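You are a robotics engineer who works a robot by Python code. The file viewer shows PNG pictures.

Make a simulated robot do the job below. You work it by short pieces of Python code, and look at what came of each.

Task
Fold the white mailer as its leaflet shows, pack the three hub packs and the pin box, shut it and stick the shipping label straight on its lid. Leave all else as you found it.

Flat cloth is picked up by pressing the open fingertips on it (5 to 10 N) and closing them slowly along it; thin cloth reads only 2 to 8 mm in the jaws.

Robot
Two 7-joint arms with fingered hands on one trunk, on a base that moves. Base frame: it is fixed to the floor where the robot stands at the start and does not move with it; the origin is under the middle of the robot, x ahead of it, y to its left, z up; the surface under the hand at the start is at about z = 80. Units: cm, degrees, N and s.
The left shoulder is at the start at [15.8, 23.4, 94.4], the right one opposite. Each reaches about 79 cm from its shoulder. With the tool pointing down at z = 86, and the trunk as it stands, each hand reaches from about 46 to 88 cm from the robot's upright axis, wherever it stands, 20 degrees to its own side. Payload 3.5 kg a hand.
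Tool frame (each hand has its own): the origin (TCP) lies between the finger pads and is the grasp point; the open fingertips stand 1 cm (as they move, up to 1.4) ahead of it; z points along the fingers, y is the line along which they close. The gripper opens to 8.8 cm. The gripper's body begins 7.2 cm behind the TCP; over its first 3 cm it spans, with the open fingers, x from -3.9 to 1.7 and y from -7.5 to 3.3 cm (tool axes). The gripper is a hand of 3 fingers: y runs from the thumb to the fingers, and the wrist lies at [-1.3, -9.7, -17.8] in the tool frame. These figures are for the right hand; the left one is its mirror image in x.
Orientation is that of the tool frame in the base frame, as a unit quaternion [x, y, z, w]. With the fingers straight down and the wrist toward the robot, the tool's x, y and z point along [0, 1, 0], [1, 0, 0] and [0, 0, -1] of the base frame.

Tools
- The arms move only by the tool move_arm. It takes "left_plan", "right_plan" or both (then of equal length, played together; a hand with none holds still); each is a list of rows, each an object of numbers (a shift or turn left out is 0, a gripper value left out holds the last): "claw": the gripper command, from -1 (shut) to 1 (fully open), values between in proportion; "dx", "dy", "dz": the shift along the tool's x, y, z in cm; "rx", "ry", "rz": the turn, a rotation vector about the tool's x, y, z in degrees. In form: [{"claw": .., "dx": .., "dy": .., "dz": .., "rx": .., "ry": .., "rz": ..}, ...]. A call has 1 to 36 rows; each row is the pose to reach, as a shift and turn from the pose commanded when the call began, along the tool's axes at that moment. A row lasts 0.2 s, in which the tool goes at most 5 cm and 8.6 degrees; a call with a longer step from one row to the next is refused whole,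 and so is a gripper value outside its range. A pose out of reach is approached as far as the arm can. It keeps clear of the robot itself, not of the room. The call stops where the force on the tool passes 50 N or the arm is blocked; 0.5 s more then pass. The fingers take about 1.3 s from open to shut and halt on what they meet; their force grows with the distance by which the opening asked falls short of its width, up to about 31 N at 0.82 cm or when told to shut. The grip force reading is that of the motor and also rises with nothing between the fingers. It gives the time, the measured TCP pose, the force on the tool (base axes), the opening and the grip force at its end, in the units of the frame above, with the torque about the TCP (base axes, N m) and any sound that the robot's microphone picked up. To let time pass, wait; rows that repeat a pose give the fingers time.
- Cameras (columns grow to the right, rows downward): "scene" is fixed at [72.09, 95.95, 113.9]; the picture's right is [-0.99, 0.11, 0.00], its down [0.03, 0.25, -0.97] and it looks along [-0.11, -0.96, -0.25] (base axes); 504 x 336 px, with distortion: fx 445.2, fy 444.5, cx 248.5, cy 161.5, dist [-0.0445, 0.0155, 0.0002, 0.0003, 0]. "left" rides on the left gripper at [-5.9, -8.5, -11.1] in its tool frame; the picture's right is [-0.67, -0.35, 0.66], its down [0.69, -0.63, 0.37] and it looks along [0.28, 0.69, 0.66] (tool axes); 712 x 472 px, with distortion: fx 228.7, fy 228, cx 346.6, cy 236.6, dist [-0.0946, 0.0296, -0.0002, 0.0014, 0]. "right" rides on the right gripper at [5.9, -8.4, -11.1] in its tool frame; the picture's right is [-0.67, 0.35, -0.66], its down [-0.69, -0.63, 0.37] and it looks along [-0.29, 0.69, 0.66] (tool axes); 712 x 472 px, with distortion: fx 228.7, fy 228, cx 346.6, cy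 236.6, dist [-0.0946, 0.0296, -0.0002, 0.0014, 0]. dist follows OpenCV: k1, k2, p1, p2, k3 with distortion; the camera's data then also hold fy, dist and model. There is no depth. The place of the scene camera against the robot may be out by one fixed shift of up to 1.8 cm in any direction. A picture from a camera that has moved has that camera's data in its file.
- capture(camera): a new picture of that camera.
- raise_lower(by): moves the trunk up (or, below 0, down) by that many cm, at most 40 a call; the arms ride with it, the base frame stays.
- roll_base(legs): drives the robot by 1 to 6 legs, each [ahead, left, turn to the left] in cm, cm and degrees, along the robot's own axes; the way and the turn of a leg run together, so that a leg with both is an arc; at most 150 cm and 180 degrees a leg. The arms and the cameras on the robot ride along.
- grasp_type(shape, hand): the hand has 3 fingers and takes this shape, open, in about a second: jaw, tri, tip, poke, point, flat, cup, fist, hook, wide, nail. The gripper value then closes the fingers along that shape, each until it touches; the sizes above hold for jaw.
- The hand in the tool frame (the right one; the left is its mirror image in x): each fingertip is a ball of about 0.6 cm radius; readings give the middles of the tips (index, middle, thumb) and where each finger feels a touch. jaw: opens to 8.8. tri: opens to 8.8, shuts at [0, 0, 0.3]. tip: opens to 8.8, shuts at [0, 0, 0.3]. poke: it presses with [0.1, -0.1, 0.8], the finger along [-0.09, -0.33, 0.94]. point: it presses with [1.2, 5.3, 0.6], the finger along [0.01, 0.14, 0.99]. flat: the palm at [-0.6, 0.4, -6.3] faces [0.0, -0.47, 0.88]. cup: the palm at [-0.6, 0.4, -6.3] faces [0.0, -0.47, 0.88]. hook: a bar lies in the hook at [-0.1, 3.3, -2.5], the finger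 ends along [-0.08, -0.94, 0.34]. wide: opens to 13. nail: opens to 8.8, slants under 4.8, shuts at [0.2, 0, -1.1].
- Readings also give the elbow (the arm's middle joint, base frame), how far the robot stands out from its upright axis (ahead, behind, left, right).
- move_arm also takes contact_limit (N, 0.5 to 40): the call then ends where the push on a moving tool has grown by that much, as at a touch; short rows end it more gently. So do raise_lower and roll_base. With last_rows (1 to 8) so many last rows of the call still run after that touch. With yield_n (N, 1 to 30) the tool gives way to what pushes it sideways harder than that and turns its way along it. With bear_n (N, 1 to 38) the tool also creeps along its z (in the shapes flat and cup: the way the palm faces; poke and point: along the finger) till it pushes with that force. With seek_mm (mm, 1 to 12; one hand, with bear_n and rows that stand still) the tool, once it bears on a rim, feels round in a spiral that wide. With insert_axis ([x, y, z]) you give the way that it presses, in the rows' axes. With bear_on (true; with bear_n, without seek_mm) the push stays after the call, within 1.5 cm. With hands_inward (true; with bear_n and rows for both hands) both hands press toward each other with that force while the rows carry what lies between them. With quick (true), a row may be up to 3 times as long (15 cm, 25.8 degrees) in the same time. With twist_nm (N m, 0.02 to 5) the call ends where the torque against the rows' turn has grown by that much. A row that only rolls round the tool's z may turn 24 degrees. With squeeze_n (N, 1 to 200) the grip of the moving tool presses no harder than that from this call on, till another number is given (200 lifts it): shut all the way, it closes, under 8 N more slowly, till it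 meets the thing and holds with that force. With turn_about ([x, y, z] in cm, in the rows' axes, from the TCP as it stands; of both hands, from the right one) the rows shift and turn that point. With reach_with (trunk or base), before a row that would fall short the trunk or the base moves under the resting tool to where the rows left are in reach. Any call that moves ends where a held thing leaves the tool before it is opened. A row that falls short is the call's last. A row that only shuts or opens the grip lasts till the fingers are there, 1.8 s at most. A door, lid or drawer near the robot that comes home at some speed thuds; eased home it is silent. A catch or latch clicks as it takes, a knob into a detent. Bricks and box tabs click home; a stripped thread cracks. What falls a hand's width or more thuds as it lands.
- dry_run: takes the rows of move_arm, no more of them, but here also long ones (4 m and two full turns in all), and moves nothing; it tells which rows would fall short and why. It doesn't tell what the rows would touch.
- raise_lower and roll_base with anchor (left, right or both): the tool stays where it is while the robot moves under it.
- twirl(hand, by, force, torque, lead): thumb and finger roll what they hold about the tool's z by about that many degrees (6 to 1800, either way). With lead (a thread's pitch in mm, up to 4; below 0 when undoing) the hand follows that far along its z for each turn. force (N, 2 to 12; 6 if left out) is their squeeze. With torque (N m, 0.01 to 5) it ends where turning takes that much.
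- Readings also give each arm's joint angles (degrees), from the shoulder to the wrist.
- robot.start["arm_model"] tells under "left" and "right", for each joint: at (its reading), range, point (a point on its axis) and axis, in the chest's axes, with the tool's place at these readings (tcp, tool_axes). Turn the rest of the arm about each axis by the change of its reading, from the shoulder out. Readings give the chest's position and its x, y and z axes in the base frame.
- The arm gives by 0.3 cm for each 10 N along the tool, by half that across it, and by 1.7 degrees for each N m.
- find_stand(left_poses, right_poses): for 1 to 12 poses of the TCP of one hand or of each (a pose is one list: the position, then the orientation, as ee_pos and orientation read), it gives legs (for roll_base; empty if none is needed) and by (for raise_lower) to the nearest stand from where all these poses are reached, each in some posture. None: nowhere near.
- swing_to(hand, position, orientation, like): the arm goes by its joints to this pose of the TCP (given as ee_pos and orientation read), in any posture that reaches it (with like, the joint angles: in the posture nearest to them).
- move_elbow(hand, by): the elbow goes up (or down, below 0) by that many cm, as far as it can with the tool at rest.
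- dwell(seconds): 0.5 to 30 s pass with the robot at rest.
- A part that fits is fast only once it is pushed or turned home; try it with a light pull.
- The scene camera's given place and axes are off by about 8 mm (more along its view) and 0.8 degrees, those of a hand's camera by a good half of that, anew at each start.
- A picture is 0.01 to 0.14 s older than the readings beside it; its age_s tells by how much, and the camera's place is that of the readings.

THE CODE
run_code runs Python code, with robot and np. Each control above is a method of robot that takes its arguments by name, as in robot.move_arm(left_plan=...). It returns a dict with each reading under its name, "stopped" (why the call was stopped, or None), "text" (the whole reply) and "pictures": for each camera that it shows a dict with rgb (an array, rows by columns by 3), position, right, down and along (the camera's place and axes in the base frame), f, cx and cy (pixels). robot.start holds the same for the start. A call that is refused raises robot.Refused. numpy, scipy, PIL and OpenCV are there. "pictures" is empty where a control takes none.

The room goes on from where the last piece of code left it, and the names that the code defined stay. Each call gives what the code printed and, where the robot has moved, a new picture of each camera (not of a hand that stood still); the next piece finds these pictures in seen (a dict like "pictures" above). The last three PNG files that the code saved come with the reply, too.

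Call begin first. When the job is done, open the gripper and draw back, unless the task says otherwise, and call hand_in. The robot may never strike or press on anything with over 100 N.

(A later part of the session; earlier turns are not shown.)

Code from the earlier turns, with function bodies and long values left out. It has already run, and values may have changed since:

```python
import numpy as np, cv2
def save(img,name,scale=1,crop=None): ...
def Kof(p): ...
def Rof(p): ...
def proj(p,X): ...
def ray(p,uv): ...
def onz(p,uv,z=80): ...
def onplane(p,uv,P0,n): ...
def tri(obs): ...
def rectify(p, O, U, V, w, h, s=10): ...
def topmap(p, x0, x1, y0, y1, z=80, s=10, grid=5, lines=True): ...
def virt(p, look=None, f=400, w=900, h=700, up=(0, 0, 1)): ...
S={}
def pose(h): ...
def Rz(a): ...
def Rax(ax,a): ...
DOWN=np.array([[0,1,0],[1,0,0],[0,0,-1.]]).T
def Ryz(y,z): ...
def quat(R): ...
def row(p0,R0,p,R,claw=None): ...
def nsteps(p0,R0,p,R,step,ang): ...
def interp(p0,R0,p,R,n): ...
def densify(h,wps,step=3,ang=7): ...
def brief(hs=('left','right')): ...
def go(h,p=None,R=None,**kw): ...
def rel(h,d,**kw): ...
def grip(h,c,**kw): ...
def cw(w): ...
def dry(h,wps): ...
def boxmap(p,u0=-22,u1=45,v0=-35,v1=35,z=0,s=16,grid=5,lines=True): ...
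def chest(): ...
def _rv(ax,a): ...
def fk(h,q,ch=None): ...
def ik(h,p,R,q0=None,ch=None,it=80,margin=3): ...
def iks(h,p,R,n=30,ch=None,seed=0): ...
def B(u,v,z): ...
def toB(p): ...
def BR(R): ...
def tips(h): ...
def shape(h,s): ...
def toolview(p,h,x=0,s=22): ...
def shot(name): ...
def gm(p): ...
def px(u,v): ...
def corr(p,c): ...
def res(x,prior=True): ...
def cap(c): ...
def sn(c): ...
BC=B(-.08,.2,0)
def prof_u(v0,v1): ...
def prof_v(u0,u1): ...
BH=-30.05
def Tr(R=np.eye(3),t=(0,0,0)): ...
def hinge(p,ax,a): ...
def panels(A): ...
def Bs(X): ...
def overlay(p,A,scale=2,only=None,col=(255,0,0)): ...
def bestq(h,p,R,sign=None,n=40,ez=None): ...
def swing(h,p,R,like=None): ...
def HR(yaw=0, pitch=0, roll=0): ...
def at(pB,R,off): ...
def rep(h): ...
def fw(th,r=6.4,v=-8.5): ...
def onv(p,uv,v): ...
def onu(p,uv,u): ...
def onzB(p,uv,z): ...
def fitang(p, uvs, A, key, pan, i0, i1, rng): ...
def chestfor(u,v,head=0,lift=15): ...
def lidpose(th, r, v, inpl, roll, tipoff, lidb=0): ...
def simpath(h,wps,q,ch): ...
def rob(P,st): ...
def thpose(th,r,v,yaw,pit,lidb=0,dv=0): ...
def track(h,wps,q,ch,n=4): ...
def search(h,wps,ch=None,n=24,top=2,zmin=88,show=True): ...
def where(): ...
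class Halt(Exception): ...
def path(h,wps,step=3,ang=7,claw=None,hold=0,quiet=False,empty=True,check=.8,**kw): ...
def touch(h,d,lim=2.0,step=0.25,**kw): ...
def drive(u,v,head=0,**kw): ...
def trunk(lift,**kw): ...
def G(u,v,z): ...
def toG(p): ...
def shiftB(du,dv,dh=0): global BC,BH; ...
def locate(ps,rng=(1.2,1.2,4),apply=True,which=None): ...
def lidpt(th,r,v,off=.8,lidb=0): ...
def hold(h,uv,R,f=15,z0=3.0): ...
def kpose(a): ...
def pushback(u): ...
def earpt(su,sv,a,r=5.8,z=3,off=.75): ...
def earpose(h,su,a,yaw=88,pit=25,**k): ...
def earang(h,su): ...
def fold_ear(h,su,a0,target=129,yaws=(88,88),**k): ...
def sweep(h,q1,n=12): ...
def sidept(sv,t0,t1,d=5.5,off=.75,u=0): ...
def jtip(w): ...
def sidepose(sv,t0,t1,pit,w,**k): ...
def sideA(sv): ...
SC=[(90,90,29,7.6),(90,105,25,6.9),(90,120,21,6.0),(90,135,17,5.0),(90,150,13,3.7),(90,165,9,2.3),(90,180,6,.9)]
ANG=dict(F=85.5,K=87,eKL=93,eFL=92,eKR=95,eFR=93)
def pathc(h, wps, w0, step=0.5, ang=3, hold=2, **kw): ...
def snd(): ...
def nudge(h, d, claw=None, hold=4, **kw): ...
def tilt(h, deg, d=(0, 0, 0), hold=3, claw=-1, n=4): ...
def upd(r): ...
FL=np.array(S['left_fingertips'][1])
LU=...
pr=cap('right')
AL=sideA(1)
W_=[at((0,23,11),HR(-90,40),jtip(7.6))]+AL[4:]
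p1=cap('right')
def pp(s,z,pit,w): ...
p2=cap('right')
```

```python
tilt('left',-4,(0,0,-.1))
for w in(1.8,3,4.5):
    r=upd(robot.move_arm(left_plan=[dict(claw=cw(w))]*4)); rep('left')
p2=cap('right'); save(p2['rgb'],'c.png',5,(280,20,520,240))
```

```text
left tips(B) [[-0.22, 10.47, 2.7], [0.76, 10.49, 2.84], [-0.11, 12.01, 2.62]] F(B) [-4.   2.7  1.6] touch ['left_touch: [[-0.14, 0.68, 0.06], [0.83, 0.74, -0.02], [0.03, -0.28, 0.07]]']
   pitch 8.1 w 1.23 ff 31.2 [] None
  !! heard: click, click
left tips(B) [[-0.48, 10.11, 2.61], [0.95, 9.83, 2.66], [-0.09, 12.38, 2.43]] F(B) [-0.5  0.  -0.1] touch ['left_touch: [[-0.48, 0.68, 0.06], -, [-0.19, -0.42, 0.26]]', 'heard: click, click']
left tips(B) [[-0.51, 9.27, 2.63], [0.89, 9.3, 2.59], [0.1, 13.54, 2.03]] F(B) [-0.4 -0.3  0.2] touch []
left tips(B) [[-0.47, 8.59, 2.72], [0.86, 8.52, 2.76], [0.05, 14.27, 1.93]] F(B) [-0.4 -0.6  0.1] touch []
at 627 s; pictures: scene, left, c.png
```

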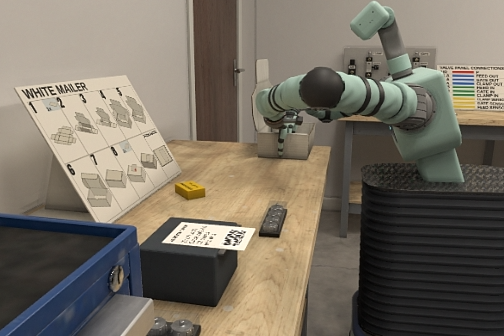

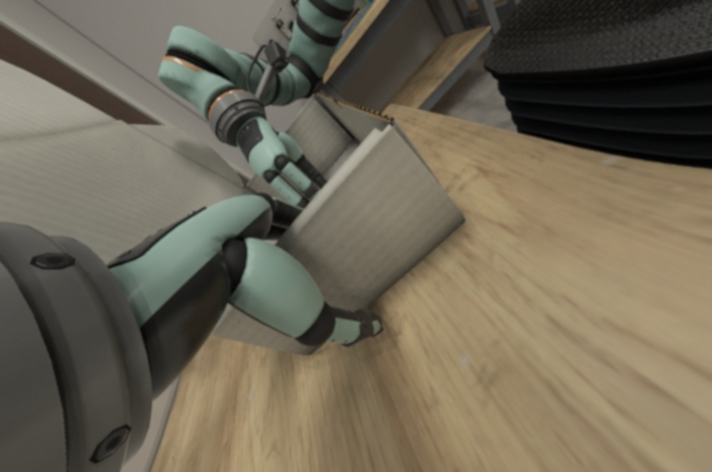

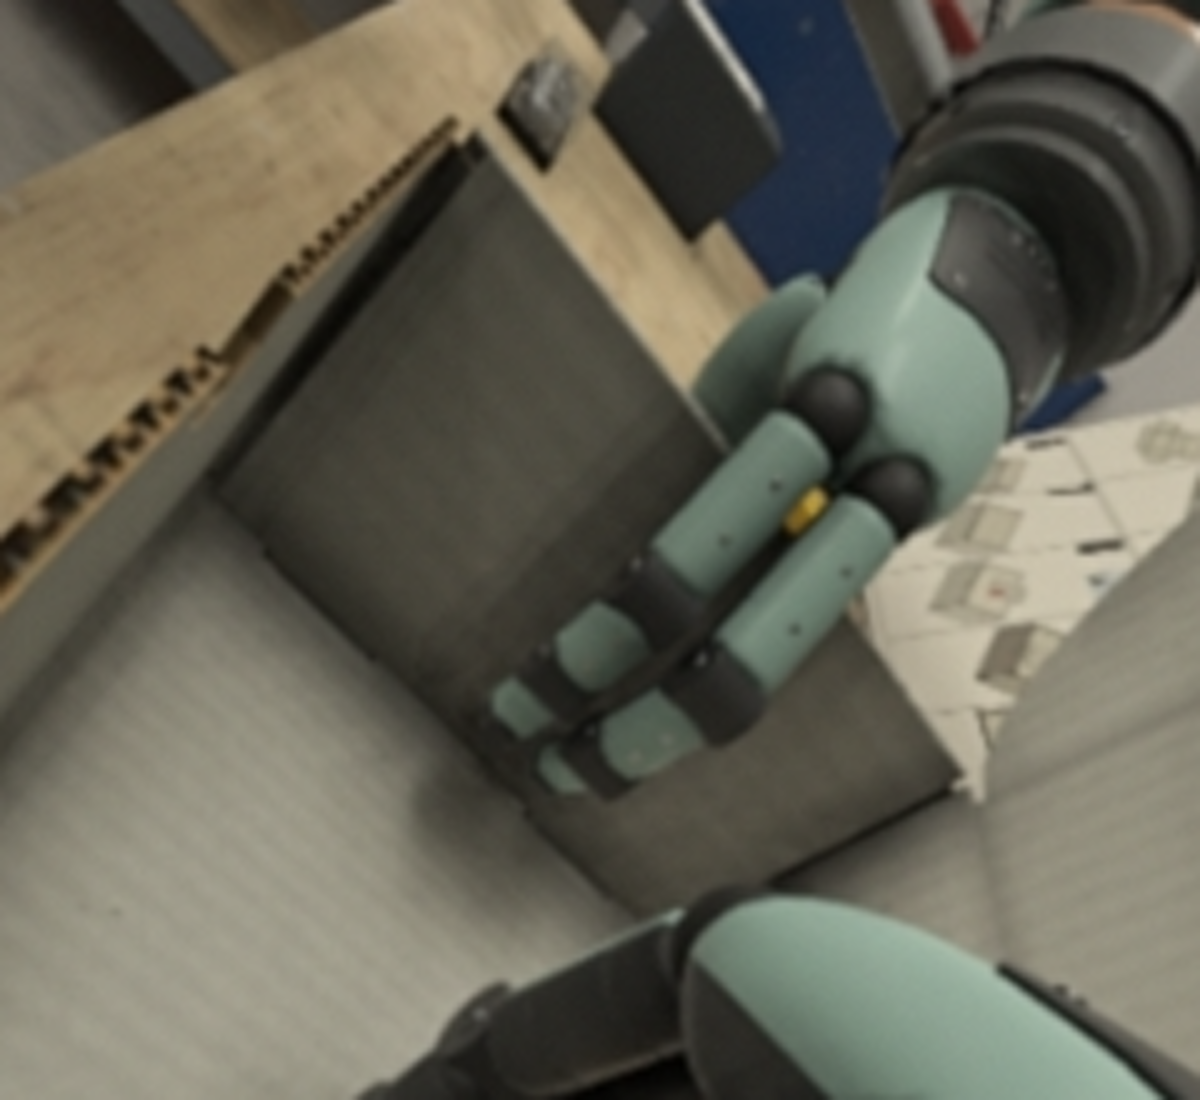

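```python
ANG.update(sL=90,rL=180,eKL=90,eFL=90)
path('right',[(pose('right')[0]+[0,0,3],None),(B(0,-4.5,13),HR(80)),(B(-3,-14,20),HR(60))],step=1.5,check=1.5)
go('left',B(1,11.35,4.6),HR(-90,5),step=.6)
grip('left',-1,squeeze_n=14); rep('left')
p0,R0=pose('left')
go('left',p0+Rz(BH)@np.array([0,12,.05]),R0,step=.8,hold=2,empty=False); rep('left')
grip('left',cw(4),squeeze_n=200); shiftB(0,12)
path('left',[(pose('left')[0]+[0,0,7],None),(B(-2,20,18),HR(-75))],step=1.5)
pr=cap('right'); pl=cap('left')
save(overlay(pr,ANG,2),'a.png');save(overlay(pl,ANG,2),'b.png')
```

```text
right p [ 39.35 -59.    99.38] y [ 0.74  0.67 -0.  ] z [-0.   -0.01 -1.  ] F [0.7, 0.0, -0.9] w 2.75 ff 0.1 q [90, 84, -27, 125, 140, -95, 41] stop None
left p [ 50.74 -35.72  84.64] y [-0.31 -0.95  0.08] z [-0.02 -0.08 -1.  ] F [0.6, 0.2, 0.6] w 4.35 ff 0.0 q [111, 76, -86, 118, -68, 51, 127] stop None
left p [ 50.74 -35.71  84.62] y [-0.31 -0.95  0.08] z [-0.02 -0.08 -1.  ] F [-0.1, 0.3, 0.3] w 0.48 ff 14.0 q [111, 76, -86, 118, -68, 51, 127] stop None
left tips(B) [[0.23, 10.69, 4.34], [1.64, 10.66, 4.4], [0.74, 12.37, 4.26]] F(B) [-0.2  0.3  0.3] touch ['left_touch: [[-0.56, 0.46, 0.23], [0.93, 0.5, 0.28], [0.03, -0.35, 0.3]]']
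left p [ 54.45 -24.51  84.55] y [-0.31 -0.95  0.08] z [-0.02 -0.08 -1.  ] F [-0.4, -0.6, 0.1] w 0.54 ff 13.7 q [104, 93, -83, 114, -60, 64, 101] stop None
left tips(B) [[0.23, 22.57, 4.37], [1.73, 22.44, 4.34], [0.65, 24.14, 4.27]] F(B) [-0.2 -0.7  0.1] touch ['left_touch: [[-0.58, 0.46, 0.34], [0.83, 0.57, 0.28], [-0.12, -0.54, 0.32]]']
left p [ 54.43 -24.52  84.58] y [-0.31 -0.95  0.08] z [-0.02 -0.08 -1.  ] F [0.9, -0.8, -1.0] w 3.78 ff 0.0 q [104, 93, -83, 114, -60, 64, 101] stop None
left p [ 54.43 -15.24  97.7 ] y [-0.05 -1.    0.  ] z [-0.01  0.   -1.  ] F [0.3, 0.0, 0.1] w 3.81 ff 0.1 q [119, 108, -77, 111, -68, 90, 108] stop None
at 644 s; pictures: scene, right, left, a.png, b.png
```

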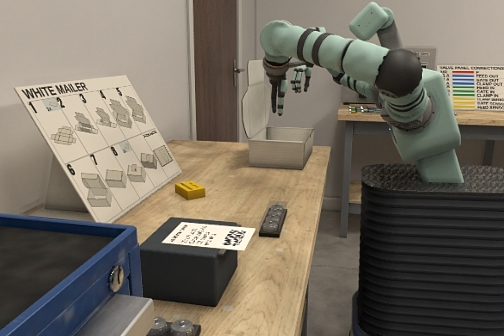

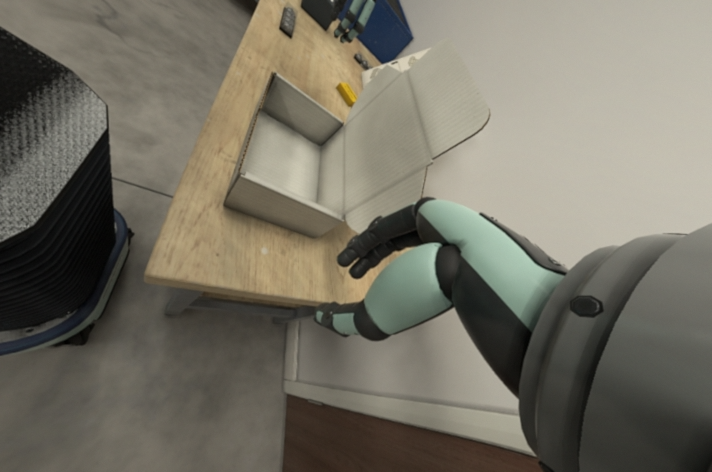

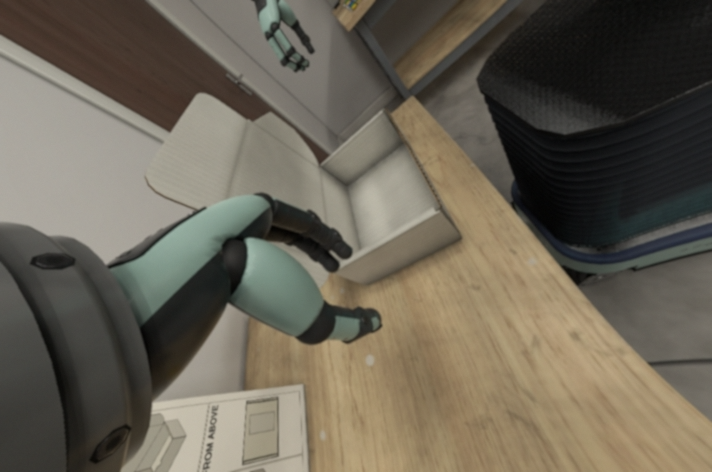

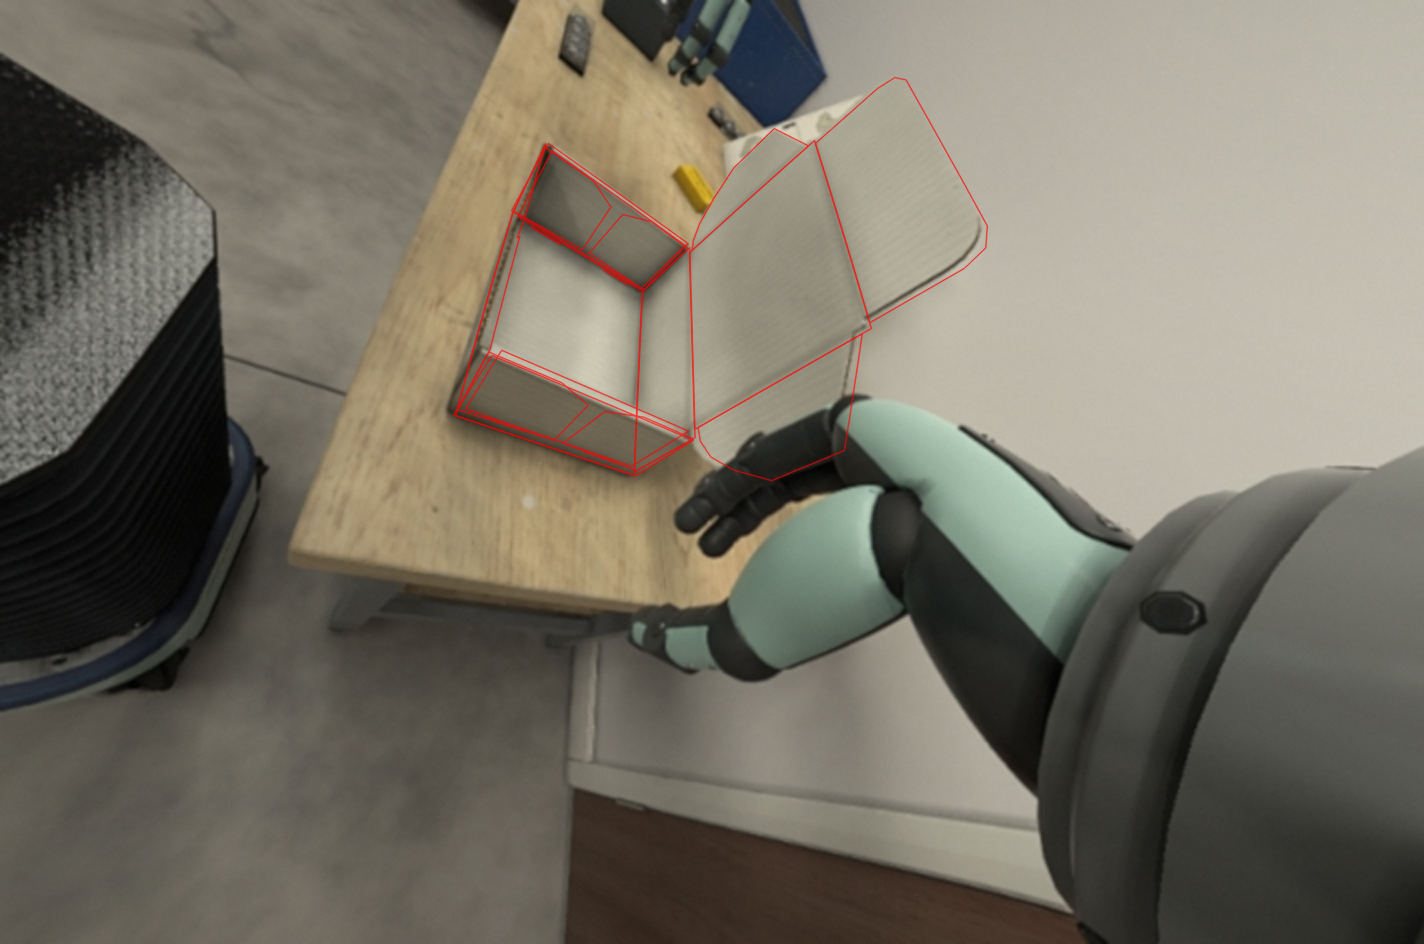

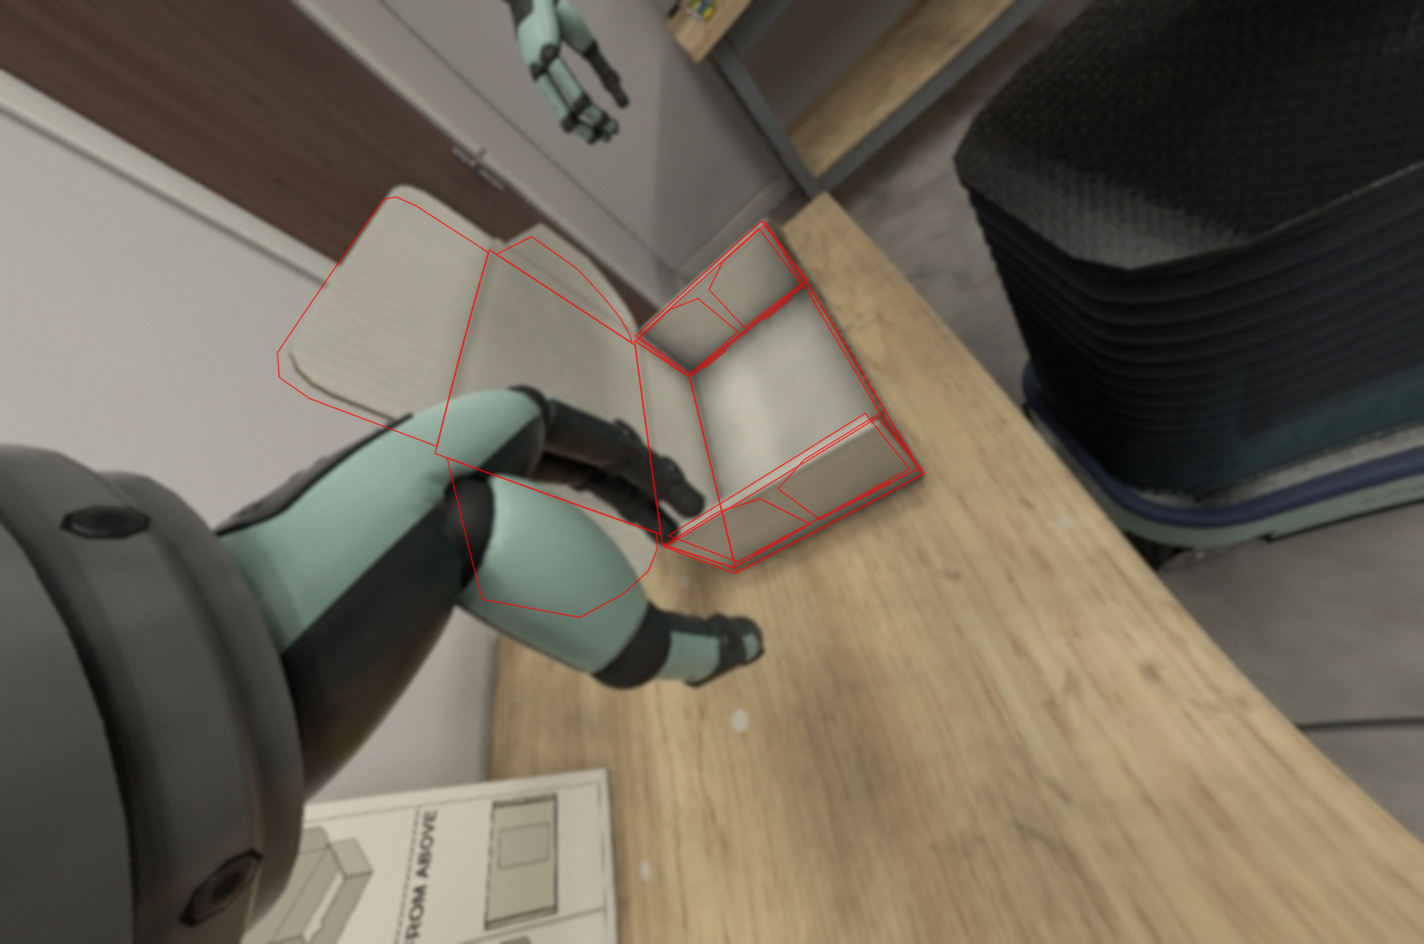

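```python
shiftB(-.2,-.1,-.7)
TC=BC.copy();TH_=BH+.7+0.2   # table frame: origin at the tray, square to the table
def T(u,v,z): return TC+Rz(TH_)@np.array([u,v,z],float)
def toT(p): return (np.asarray(p,float)-TC)@Rz(TH_)
def HT(yaw=0,pitch=0,roll=0): return Rz(TH_+yaw)@Rax([1,0,0],roll)@Rax([0,-1,0],pitch)@DOWN
def tmap(p,u0=-20,u1=55,v0=20,v1=115,z=0,s=14,grid=5):
    Rb=Rz(TH_); q=dict(p); q['position']=Rb.T@(np.asarray(p['position'])-TC)
    for k in('right','down','along'): q[k]=Rb.T@np.asarray(p[k])
    return topmap(q,u0,u1,v0,v1,z,s,grid)
def whereT():
    x,y,h=S['robot x, y, heading']; return np.r_[toT([x,y,80])[:2],h-TH_].round(2)
def driveT(u,v,head=0,**kw):
    w=whereT(); d=Rz(-w[2])@np.array([u-w[0],v-w[1],0]); legs=[]
    if np.hypot(*d[:2])>.3: legs.append([float(d[0]),float(d[1]),0])
    if abs(head-w[2])>.7: legs.append([0,0,float(head-w[2])])
    if not legs: return
    r=upd(robot.roll_base(legs=legs,**kw)); print('baseT',whereT(),r['stopped'])
    if r['stopped']: raise Halt(r['stopped'])
print(whereT(),[toT(x).round(1) for x in([100,27,80],[74,52,80],[68.5,35,80],[60.5,65,80],[65,60.5,80],[93.5,19.2,80],[80.5,-21,80])])
trunk(12,contact_limit=10)
grip('left',1);grip('right',1)
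go('right',T(-6,-22,28),HT(20),step=3)
qs=bestq('left',T(-6,22,28),HT(-20),-1,ez=112); print(qs[0].round()); print(sweep('left',qs[0]).tolist())
```

```text
[-47.3  -10.16   0.6 ] [array([28.8, 74.4,  0. ]), array([-3.6, 90.3,  0. ]), array([-3.6, 72.4,  0. ]), array([-20.4,  98.6,   0. ]), array([-14.7,  95.7,   0. ]), array([25., 65.,  0.]), array([24.8, 22.7,  0. ])]
trunk [-17.0, 28.4] None
left p [ 54.48 -15.21 106.44] y [-0.05 -1.   -0.  ] z [ 0. -0. -1.] F [0.3, -0.7, 0.5] w 8.19 ff 0.1 q [80, 96, -46, 103, -76, 93, 108] stop None
right p [ 39.39 -59.02 107.95] y [ 0.74  0.67 -0.01] z [-0.   -0.01 -1.  ] F [1.1, 1.0, 1.0] w 8.6 ff 0.0 q [87, 81, -39, 119, 134, -88, 31] stop None
right p [ 37.62 -54.27 108.18] y [1.   0.04 0.  ] z [ 0.  0. -1.] F [0.8, -0.1, -0.4] w 8.17 ff 0.0 q [109, 77, -56, 134, 120, -99, 98] stop None
[ 20. 100.  25. 123. 129. -92.  51.]
[[-1.0, 16.0, 27.0], [-1.0, 12.0, 32.0], [0.0, 9.0, 38.0], [2.0, 8.0, 44.0], [3.0, 10.0, 49.0], [6.0, 13.0, 52.0], [8.0, 17.0, 52.0], [10.0, 20.0, 49.0], [10.0, 21.0, 44.0], [8.0, 22.0, 38.0], [3.0, 21.0, 32.0], [-3.0, 21.0, 28.0]]
at 659 s; pictures: scene, right, left
```

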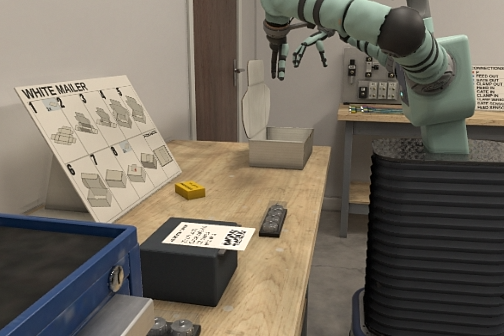

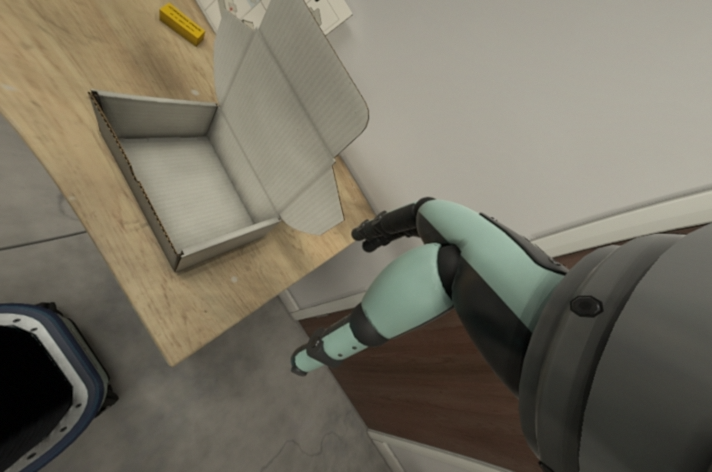

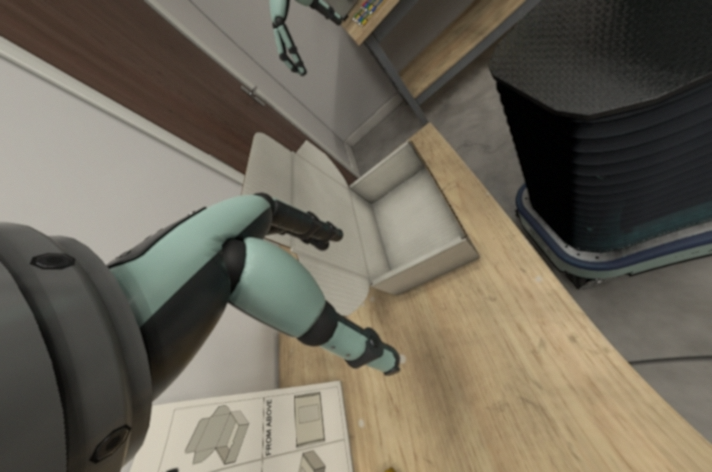

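```python
driveT(-53,-10); driveT(-53,42)
Wl=(T(-2,70,28),HT(-10))
qs=bestq('left',*Wl,-1,ez=114); print(qs[0].round()); print(np.array([toT(B(*x)) for x in sweep('left',qs[0])]).round().tolist())
swing('left',*Wl,like=qs[0])
SV=[cap('left'),cap('right')]
go('left',T(2,88,30),HT(-5),step=3); SV.append(cap('left'))
save(tmap(SV[0]),'a.png');save(tmap(SV[1]),'b.png');save(tmap(SV[2]),'c.png')
```

```text
baseT [-53.19  -9.99   0.7 ] None
baseT [-53.02  40.93   0.7 ] None
[  73.   83.  -26.  113.  116. -105.   70.]
[[-7.0, 67.0, 27.0], [-5.0, 62.0, 32.0], [-3.0, 58.0, 38.0], [-1.0, 57.0, 44.0], [2.0, 59.0, 50.0], [5.0, 61.0, 53.0], [8.0, 65.0, 52.0], [11.0, 68.0, 49.0], [11.0, 69.0, 44.0], [10.0, 70.0, 38.0], [7.0, 70.0, 32.0], [2.0, 69.0, 28.0]]
left p [ 69.15  32.22 108.15] y [ 0.89 -0.46  0.  ] z [ 0.  0. -1.] F [-0.2, -0.9, -1.2] w 8.19 ff 0.1 q [76, 86, -29, 114, 118, -102, 69] stop None
left p [ 78.87  48.02 109.7 ] y [ 0.92 -0.39  0.  ] z [-0. -0. -1.] F [-0.9, -0.9, -0.2] w 8.19 ff 0.1 q [68, 90, -21, 82, 120, -101, 37] stop None
at 676 s; pictures: scene, right, left, a.png, b.png, c.png
```

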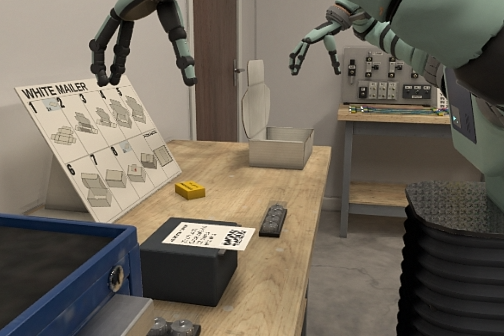

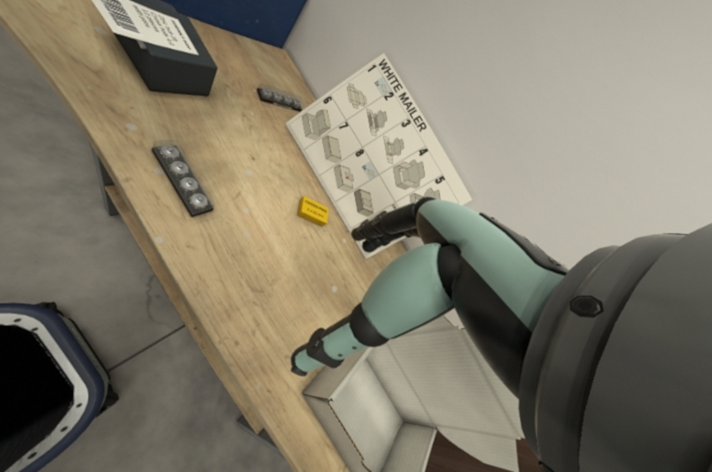

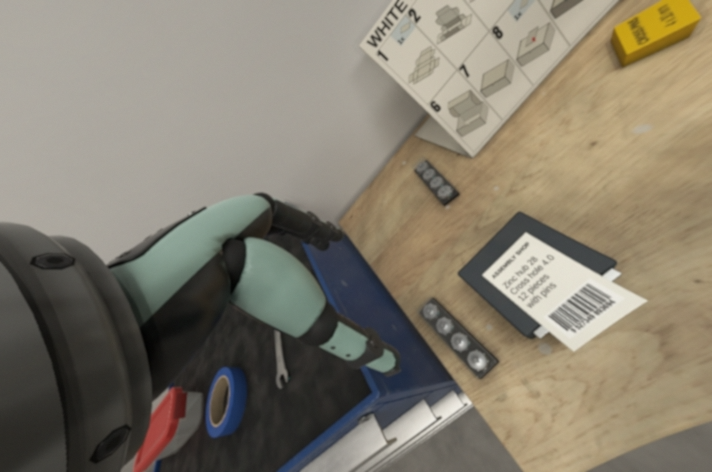

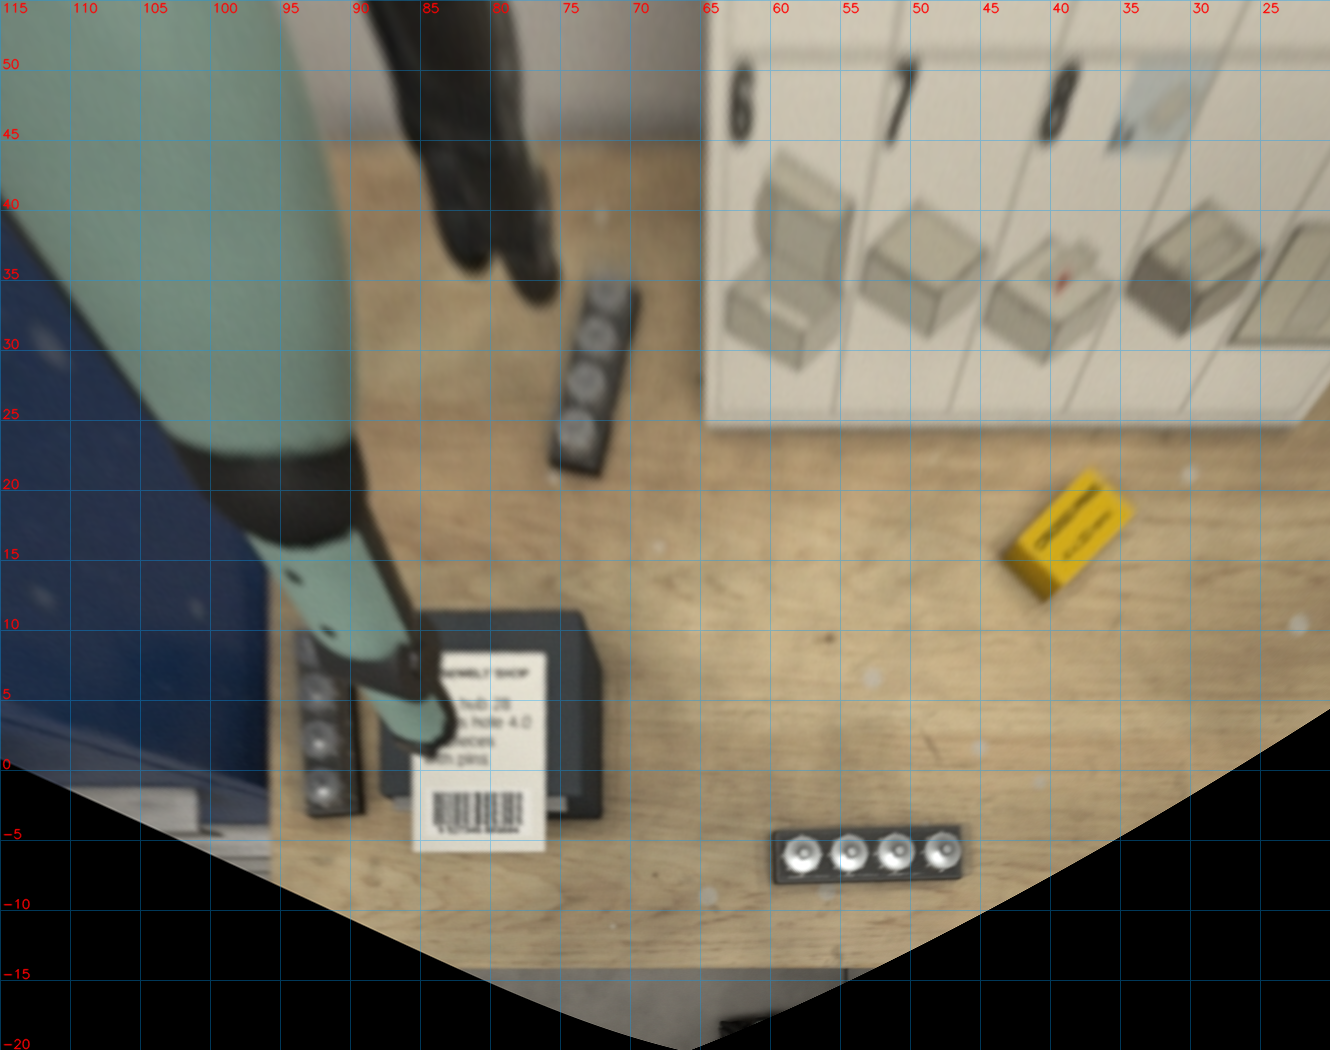

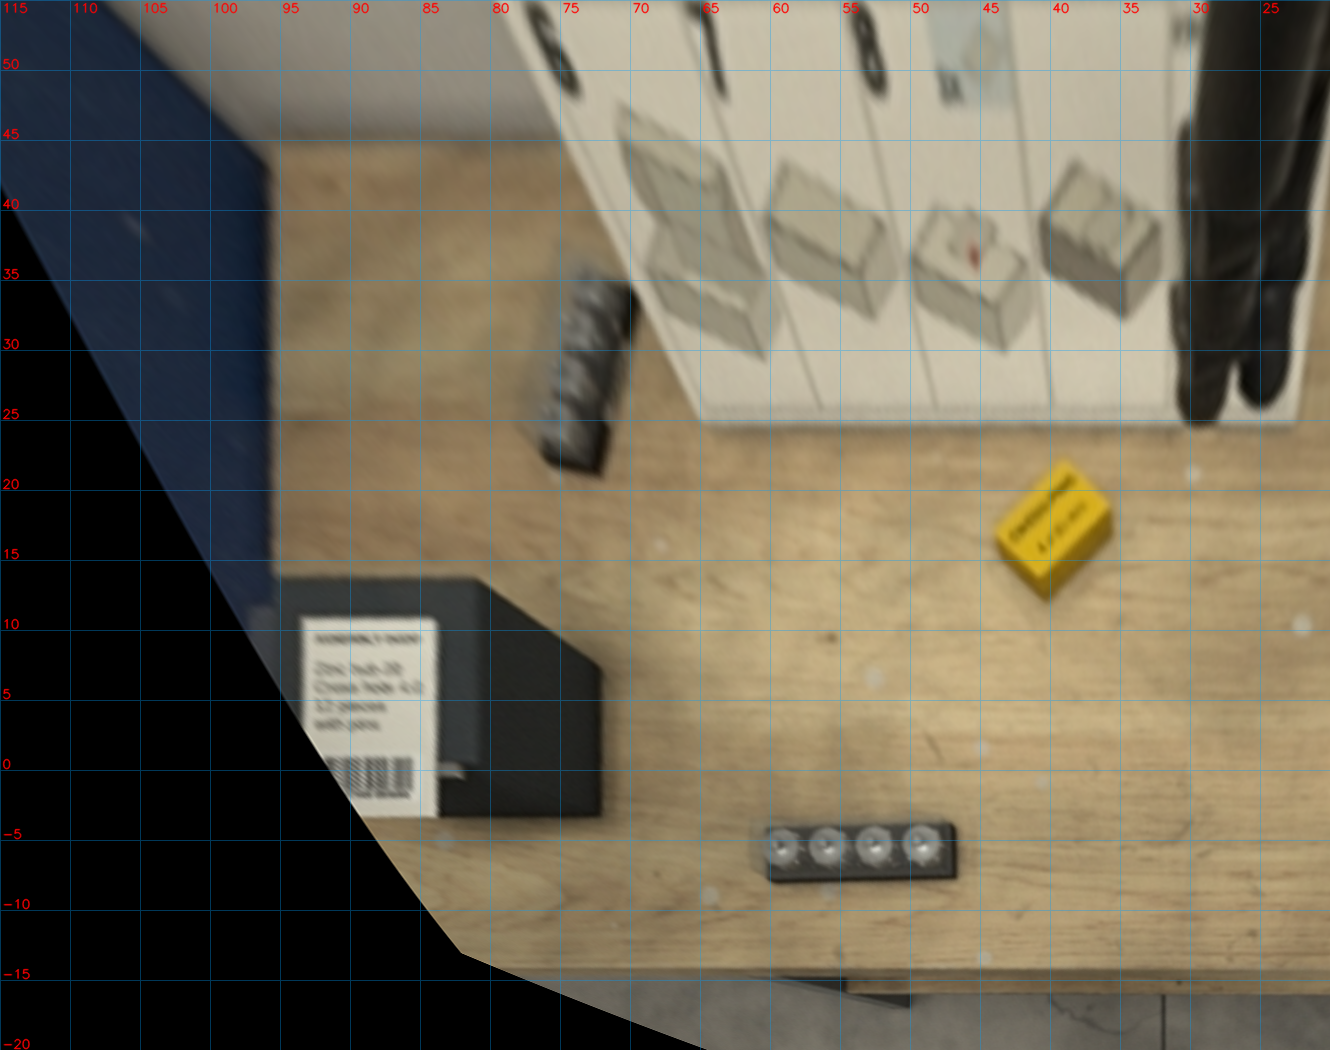

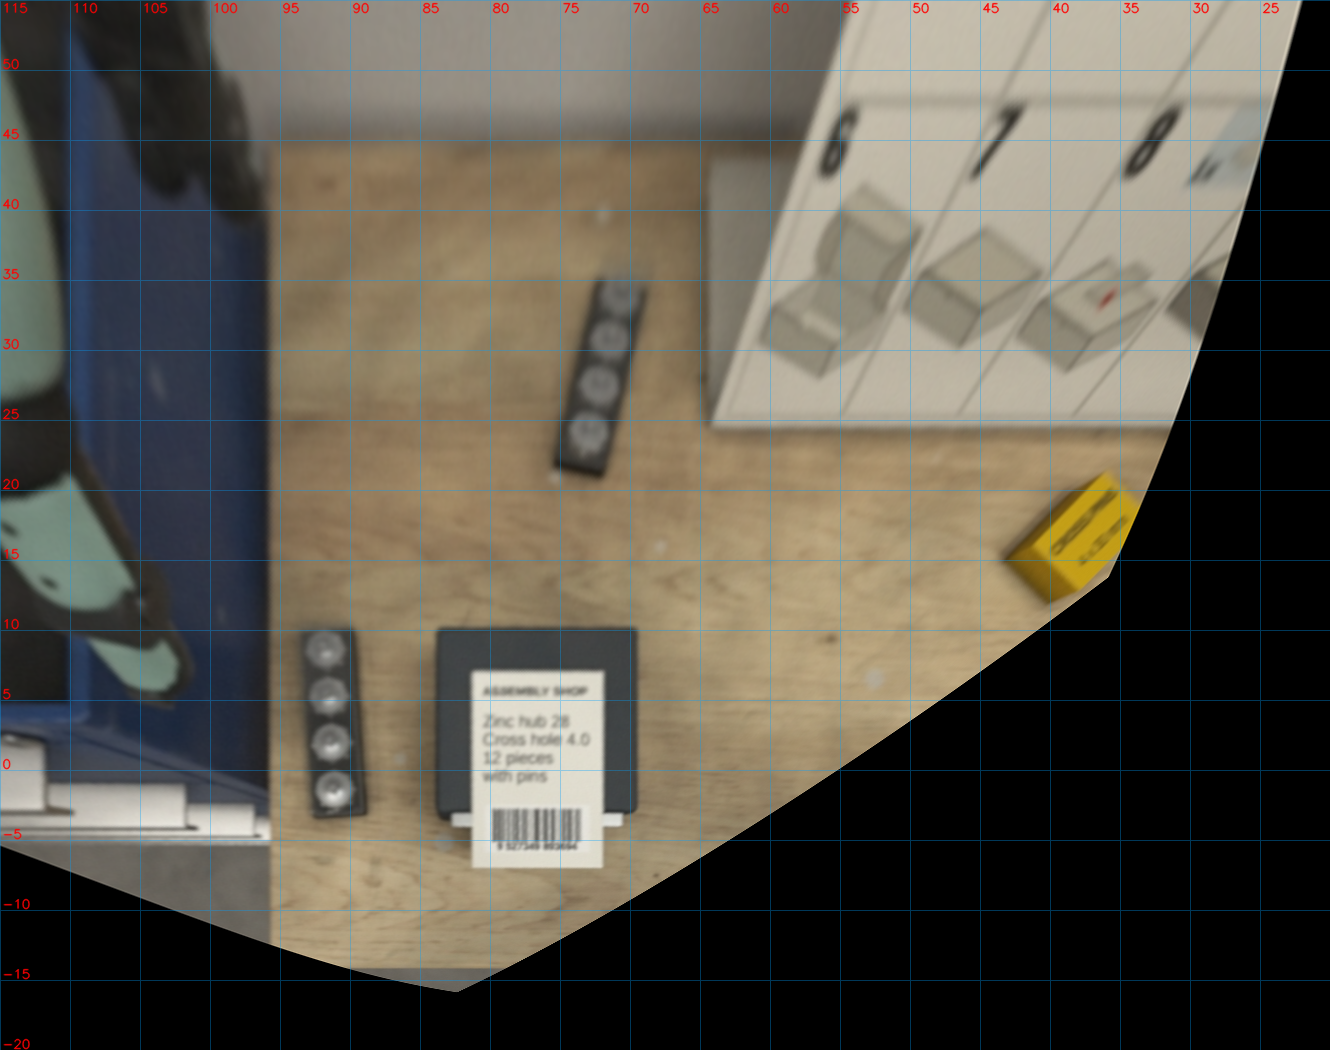

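```python
import inspect
print(whereT()); print(BC,BH)
print(S.keys())
print(ANG)
ps=cap('scene'); save(ps['rgb'],'scene.png',2)
pl=cap('left'); save(pl['rgb'],'left.png',1.5)
pr=cap('right'); save(pr['rgb'],'right.png',1.5)
```

```text
[-53.02  40.92   0.6 ]
[ 49.94849527 -35.11507551  80.        ] -18.597320684137593
dict_keys(['stopped', 'clock', 'left_ee_pos', 'left_orientation', 'left_wrist_force', 'left_moment', 'left_width', 'left_finger_force', 'left_shape', 'left_fingertips', 'left_joint angles', 'left_elbow', 'right_ee_pos', 'right_orientation', 'right_wrist_force', 'right_moment', 'right_width', 'right_finger_force', 'right_shape', 'right_fingertips', 'right_joint angles', 'right_elbow', 'trunk travel left (down, up)', 'robot x, y, heading', 'stands out', 'chest position', 'chest axes', 'arm_model', 'text', "right joints allow a turn about the tool's z of", 'taken', "left joints allow a turn about the tool's z of", 'left_mean force', 'right_mean force', 'right_touch', 'stopped in row 13 (right hand)', 'right hand out of reach, approached as far as the arm can', 'left_touch', 'stopped in row 14 (left hand)', 'left_still pressing with', 'stopped in row 3 (left hand)', 'stops so far', 'stopped in row 9 (left hand)', 'stopped in row 10 (left hand)', 'stopped in row 9 (right hand)', 'right_still pressing with', 'left hand out of reach, approached as far as the arm can', 'stopped in row 3 (right hand)', 'heard', 'stopped in row 8 (right hand)'])
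{'F': 87.5, 'K': 87, 'eKL': 90, 'eFL': 90, 'eKR': 90, 'eFR': 90, 'sR': 90, 'rR': 180, 'sL': 90, 'rL': 180}
at 680 s; pictures: scene.png, left.png, right.png
```

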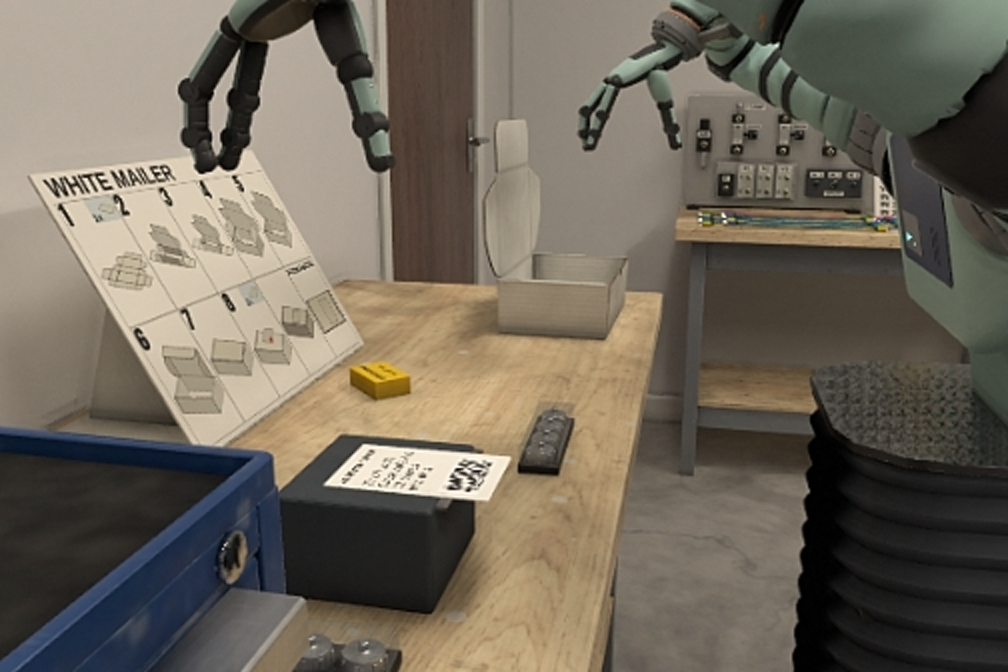

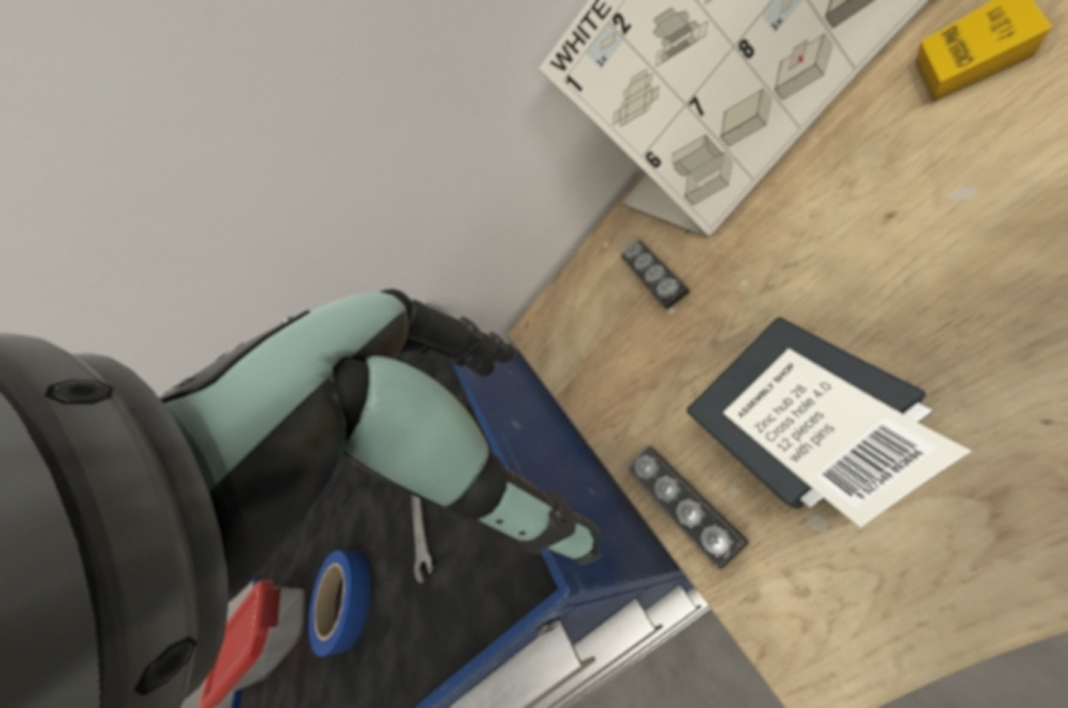

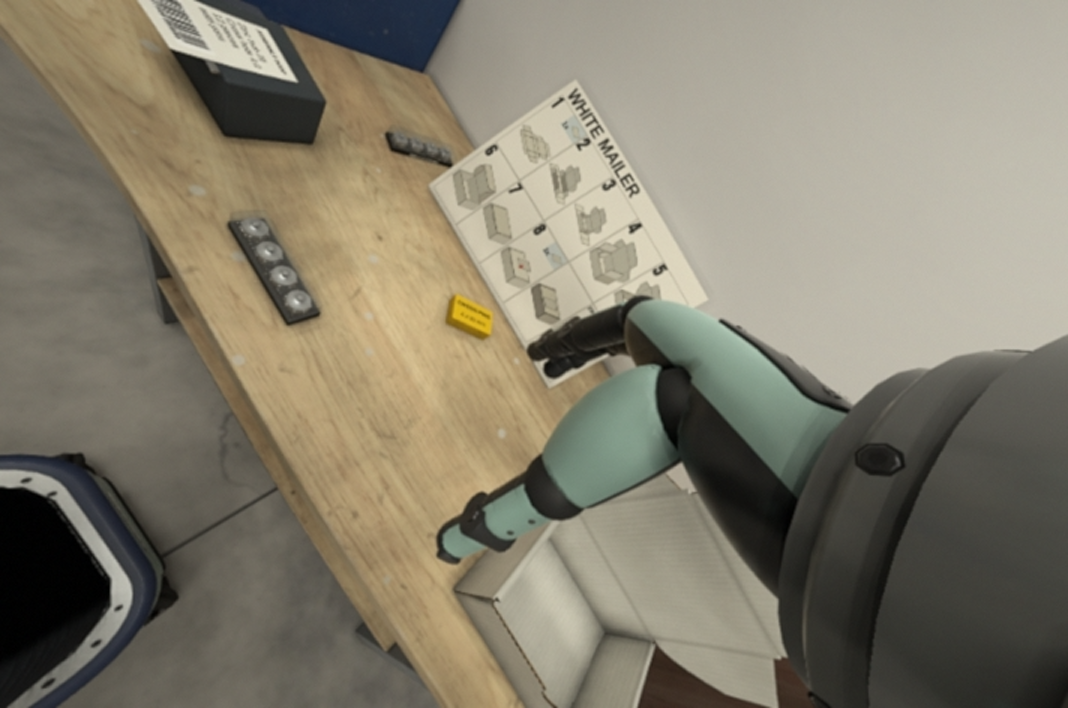

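```python
grip('left',cw(4.6))
ps=cap('scene')
p,R=pose('left'); print(toT(p),R.round(2) if hasattr(R,'round') else R)
import cv2
Rm=R if isinstance(R,np.ndarray) else R.as_matrix()
# rectify into the tool y-z plane
s=40
ys=np.arange(-10,10,1/s); zs=np.arange(-10,2,1/s)
Y,Z=np.meshgrid(ys,zs)
P=p+Y[...,None]*Rm[:,1]+Z[...,None]*Rm[:,2]
uv=np.array(proj(ps,P.reshape(-1,3))).reshape(P.shape[0],P.shape[1],2).astype(np.float32)
im=cv2.remap(ps['rgb'],uv[...,0],uv[...,1],cv2.INTER_CUBIC).copy()
for y in range(-10,10):
    cv2.line(im,(int((y+10)*s),0),(int((y+10)*s),im.shape[0]),(255,255,0) if y%5==0 else (90,90,255),1)
for z in range(-10,2):
    cv2.line(im,(0,int((z+10)*s)),(im.shape[1],int((z+10)*s)),(255,255,0) if z%5==0 else (90,90,255),1)
save(im,'prof.png')
print(tips('left'), S['left_width'])
save(SV[2]['rgb'],'sv2.png',2)
```

```text
left p [ 78.87  48.01 109.7 ] y [ 0.92 -0.39  0.  ] z [-0. -0. -1.] F [-0.6, 0.9, -0.3] w 4.48 ff 0.0 q [68, 90, -21, 82, 120, -101, 37] stop None
[ 2.28374673 87.98304448 29.7       ] [[ 0.39  0.92 -0.  ]
 [ 0.92 -0.39 -0.  ]
 [-0.    0.   -1.  ]]
[[ 81.34783817  46.4251195  109.46299406]
 [ 81.87897267  47.75303588 109.41901438]
 [ 76.285741    49.13864192 109.37832808]] 4.48
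at 684 s; pictures: scene, left, prof.png, sv2.png
```

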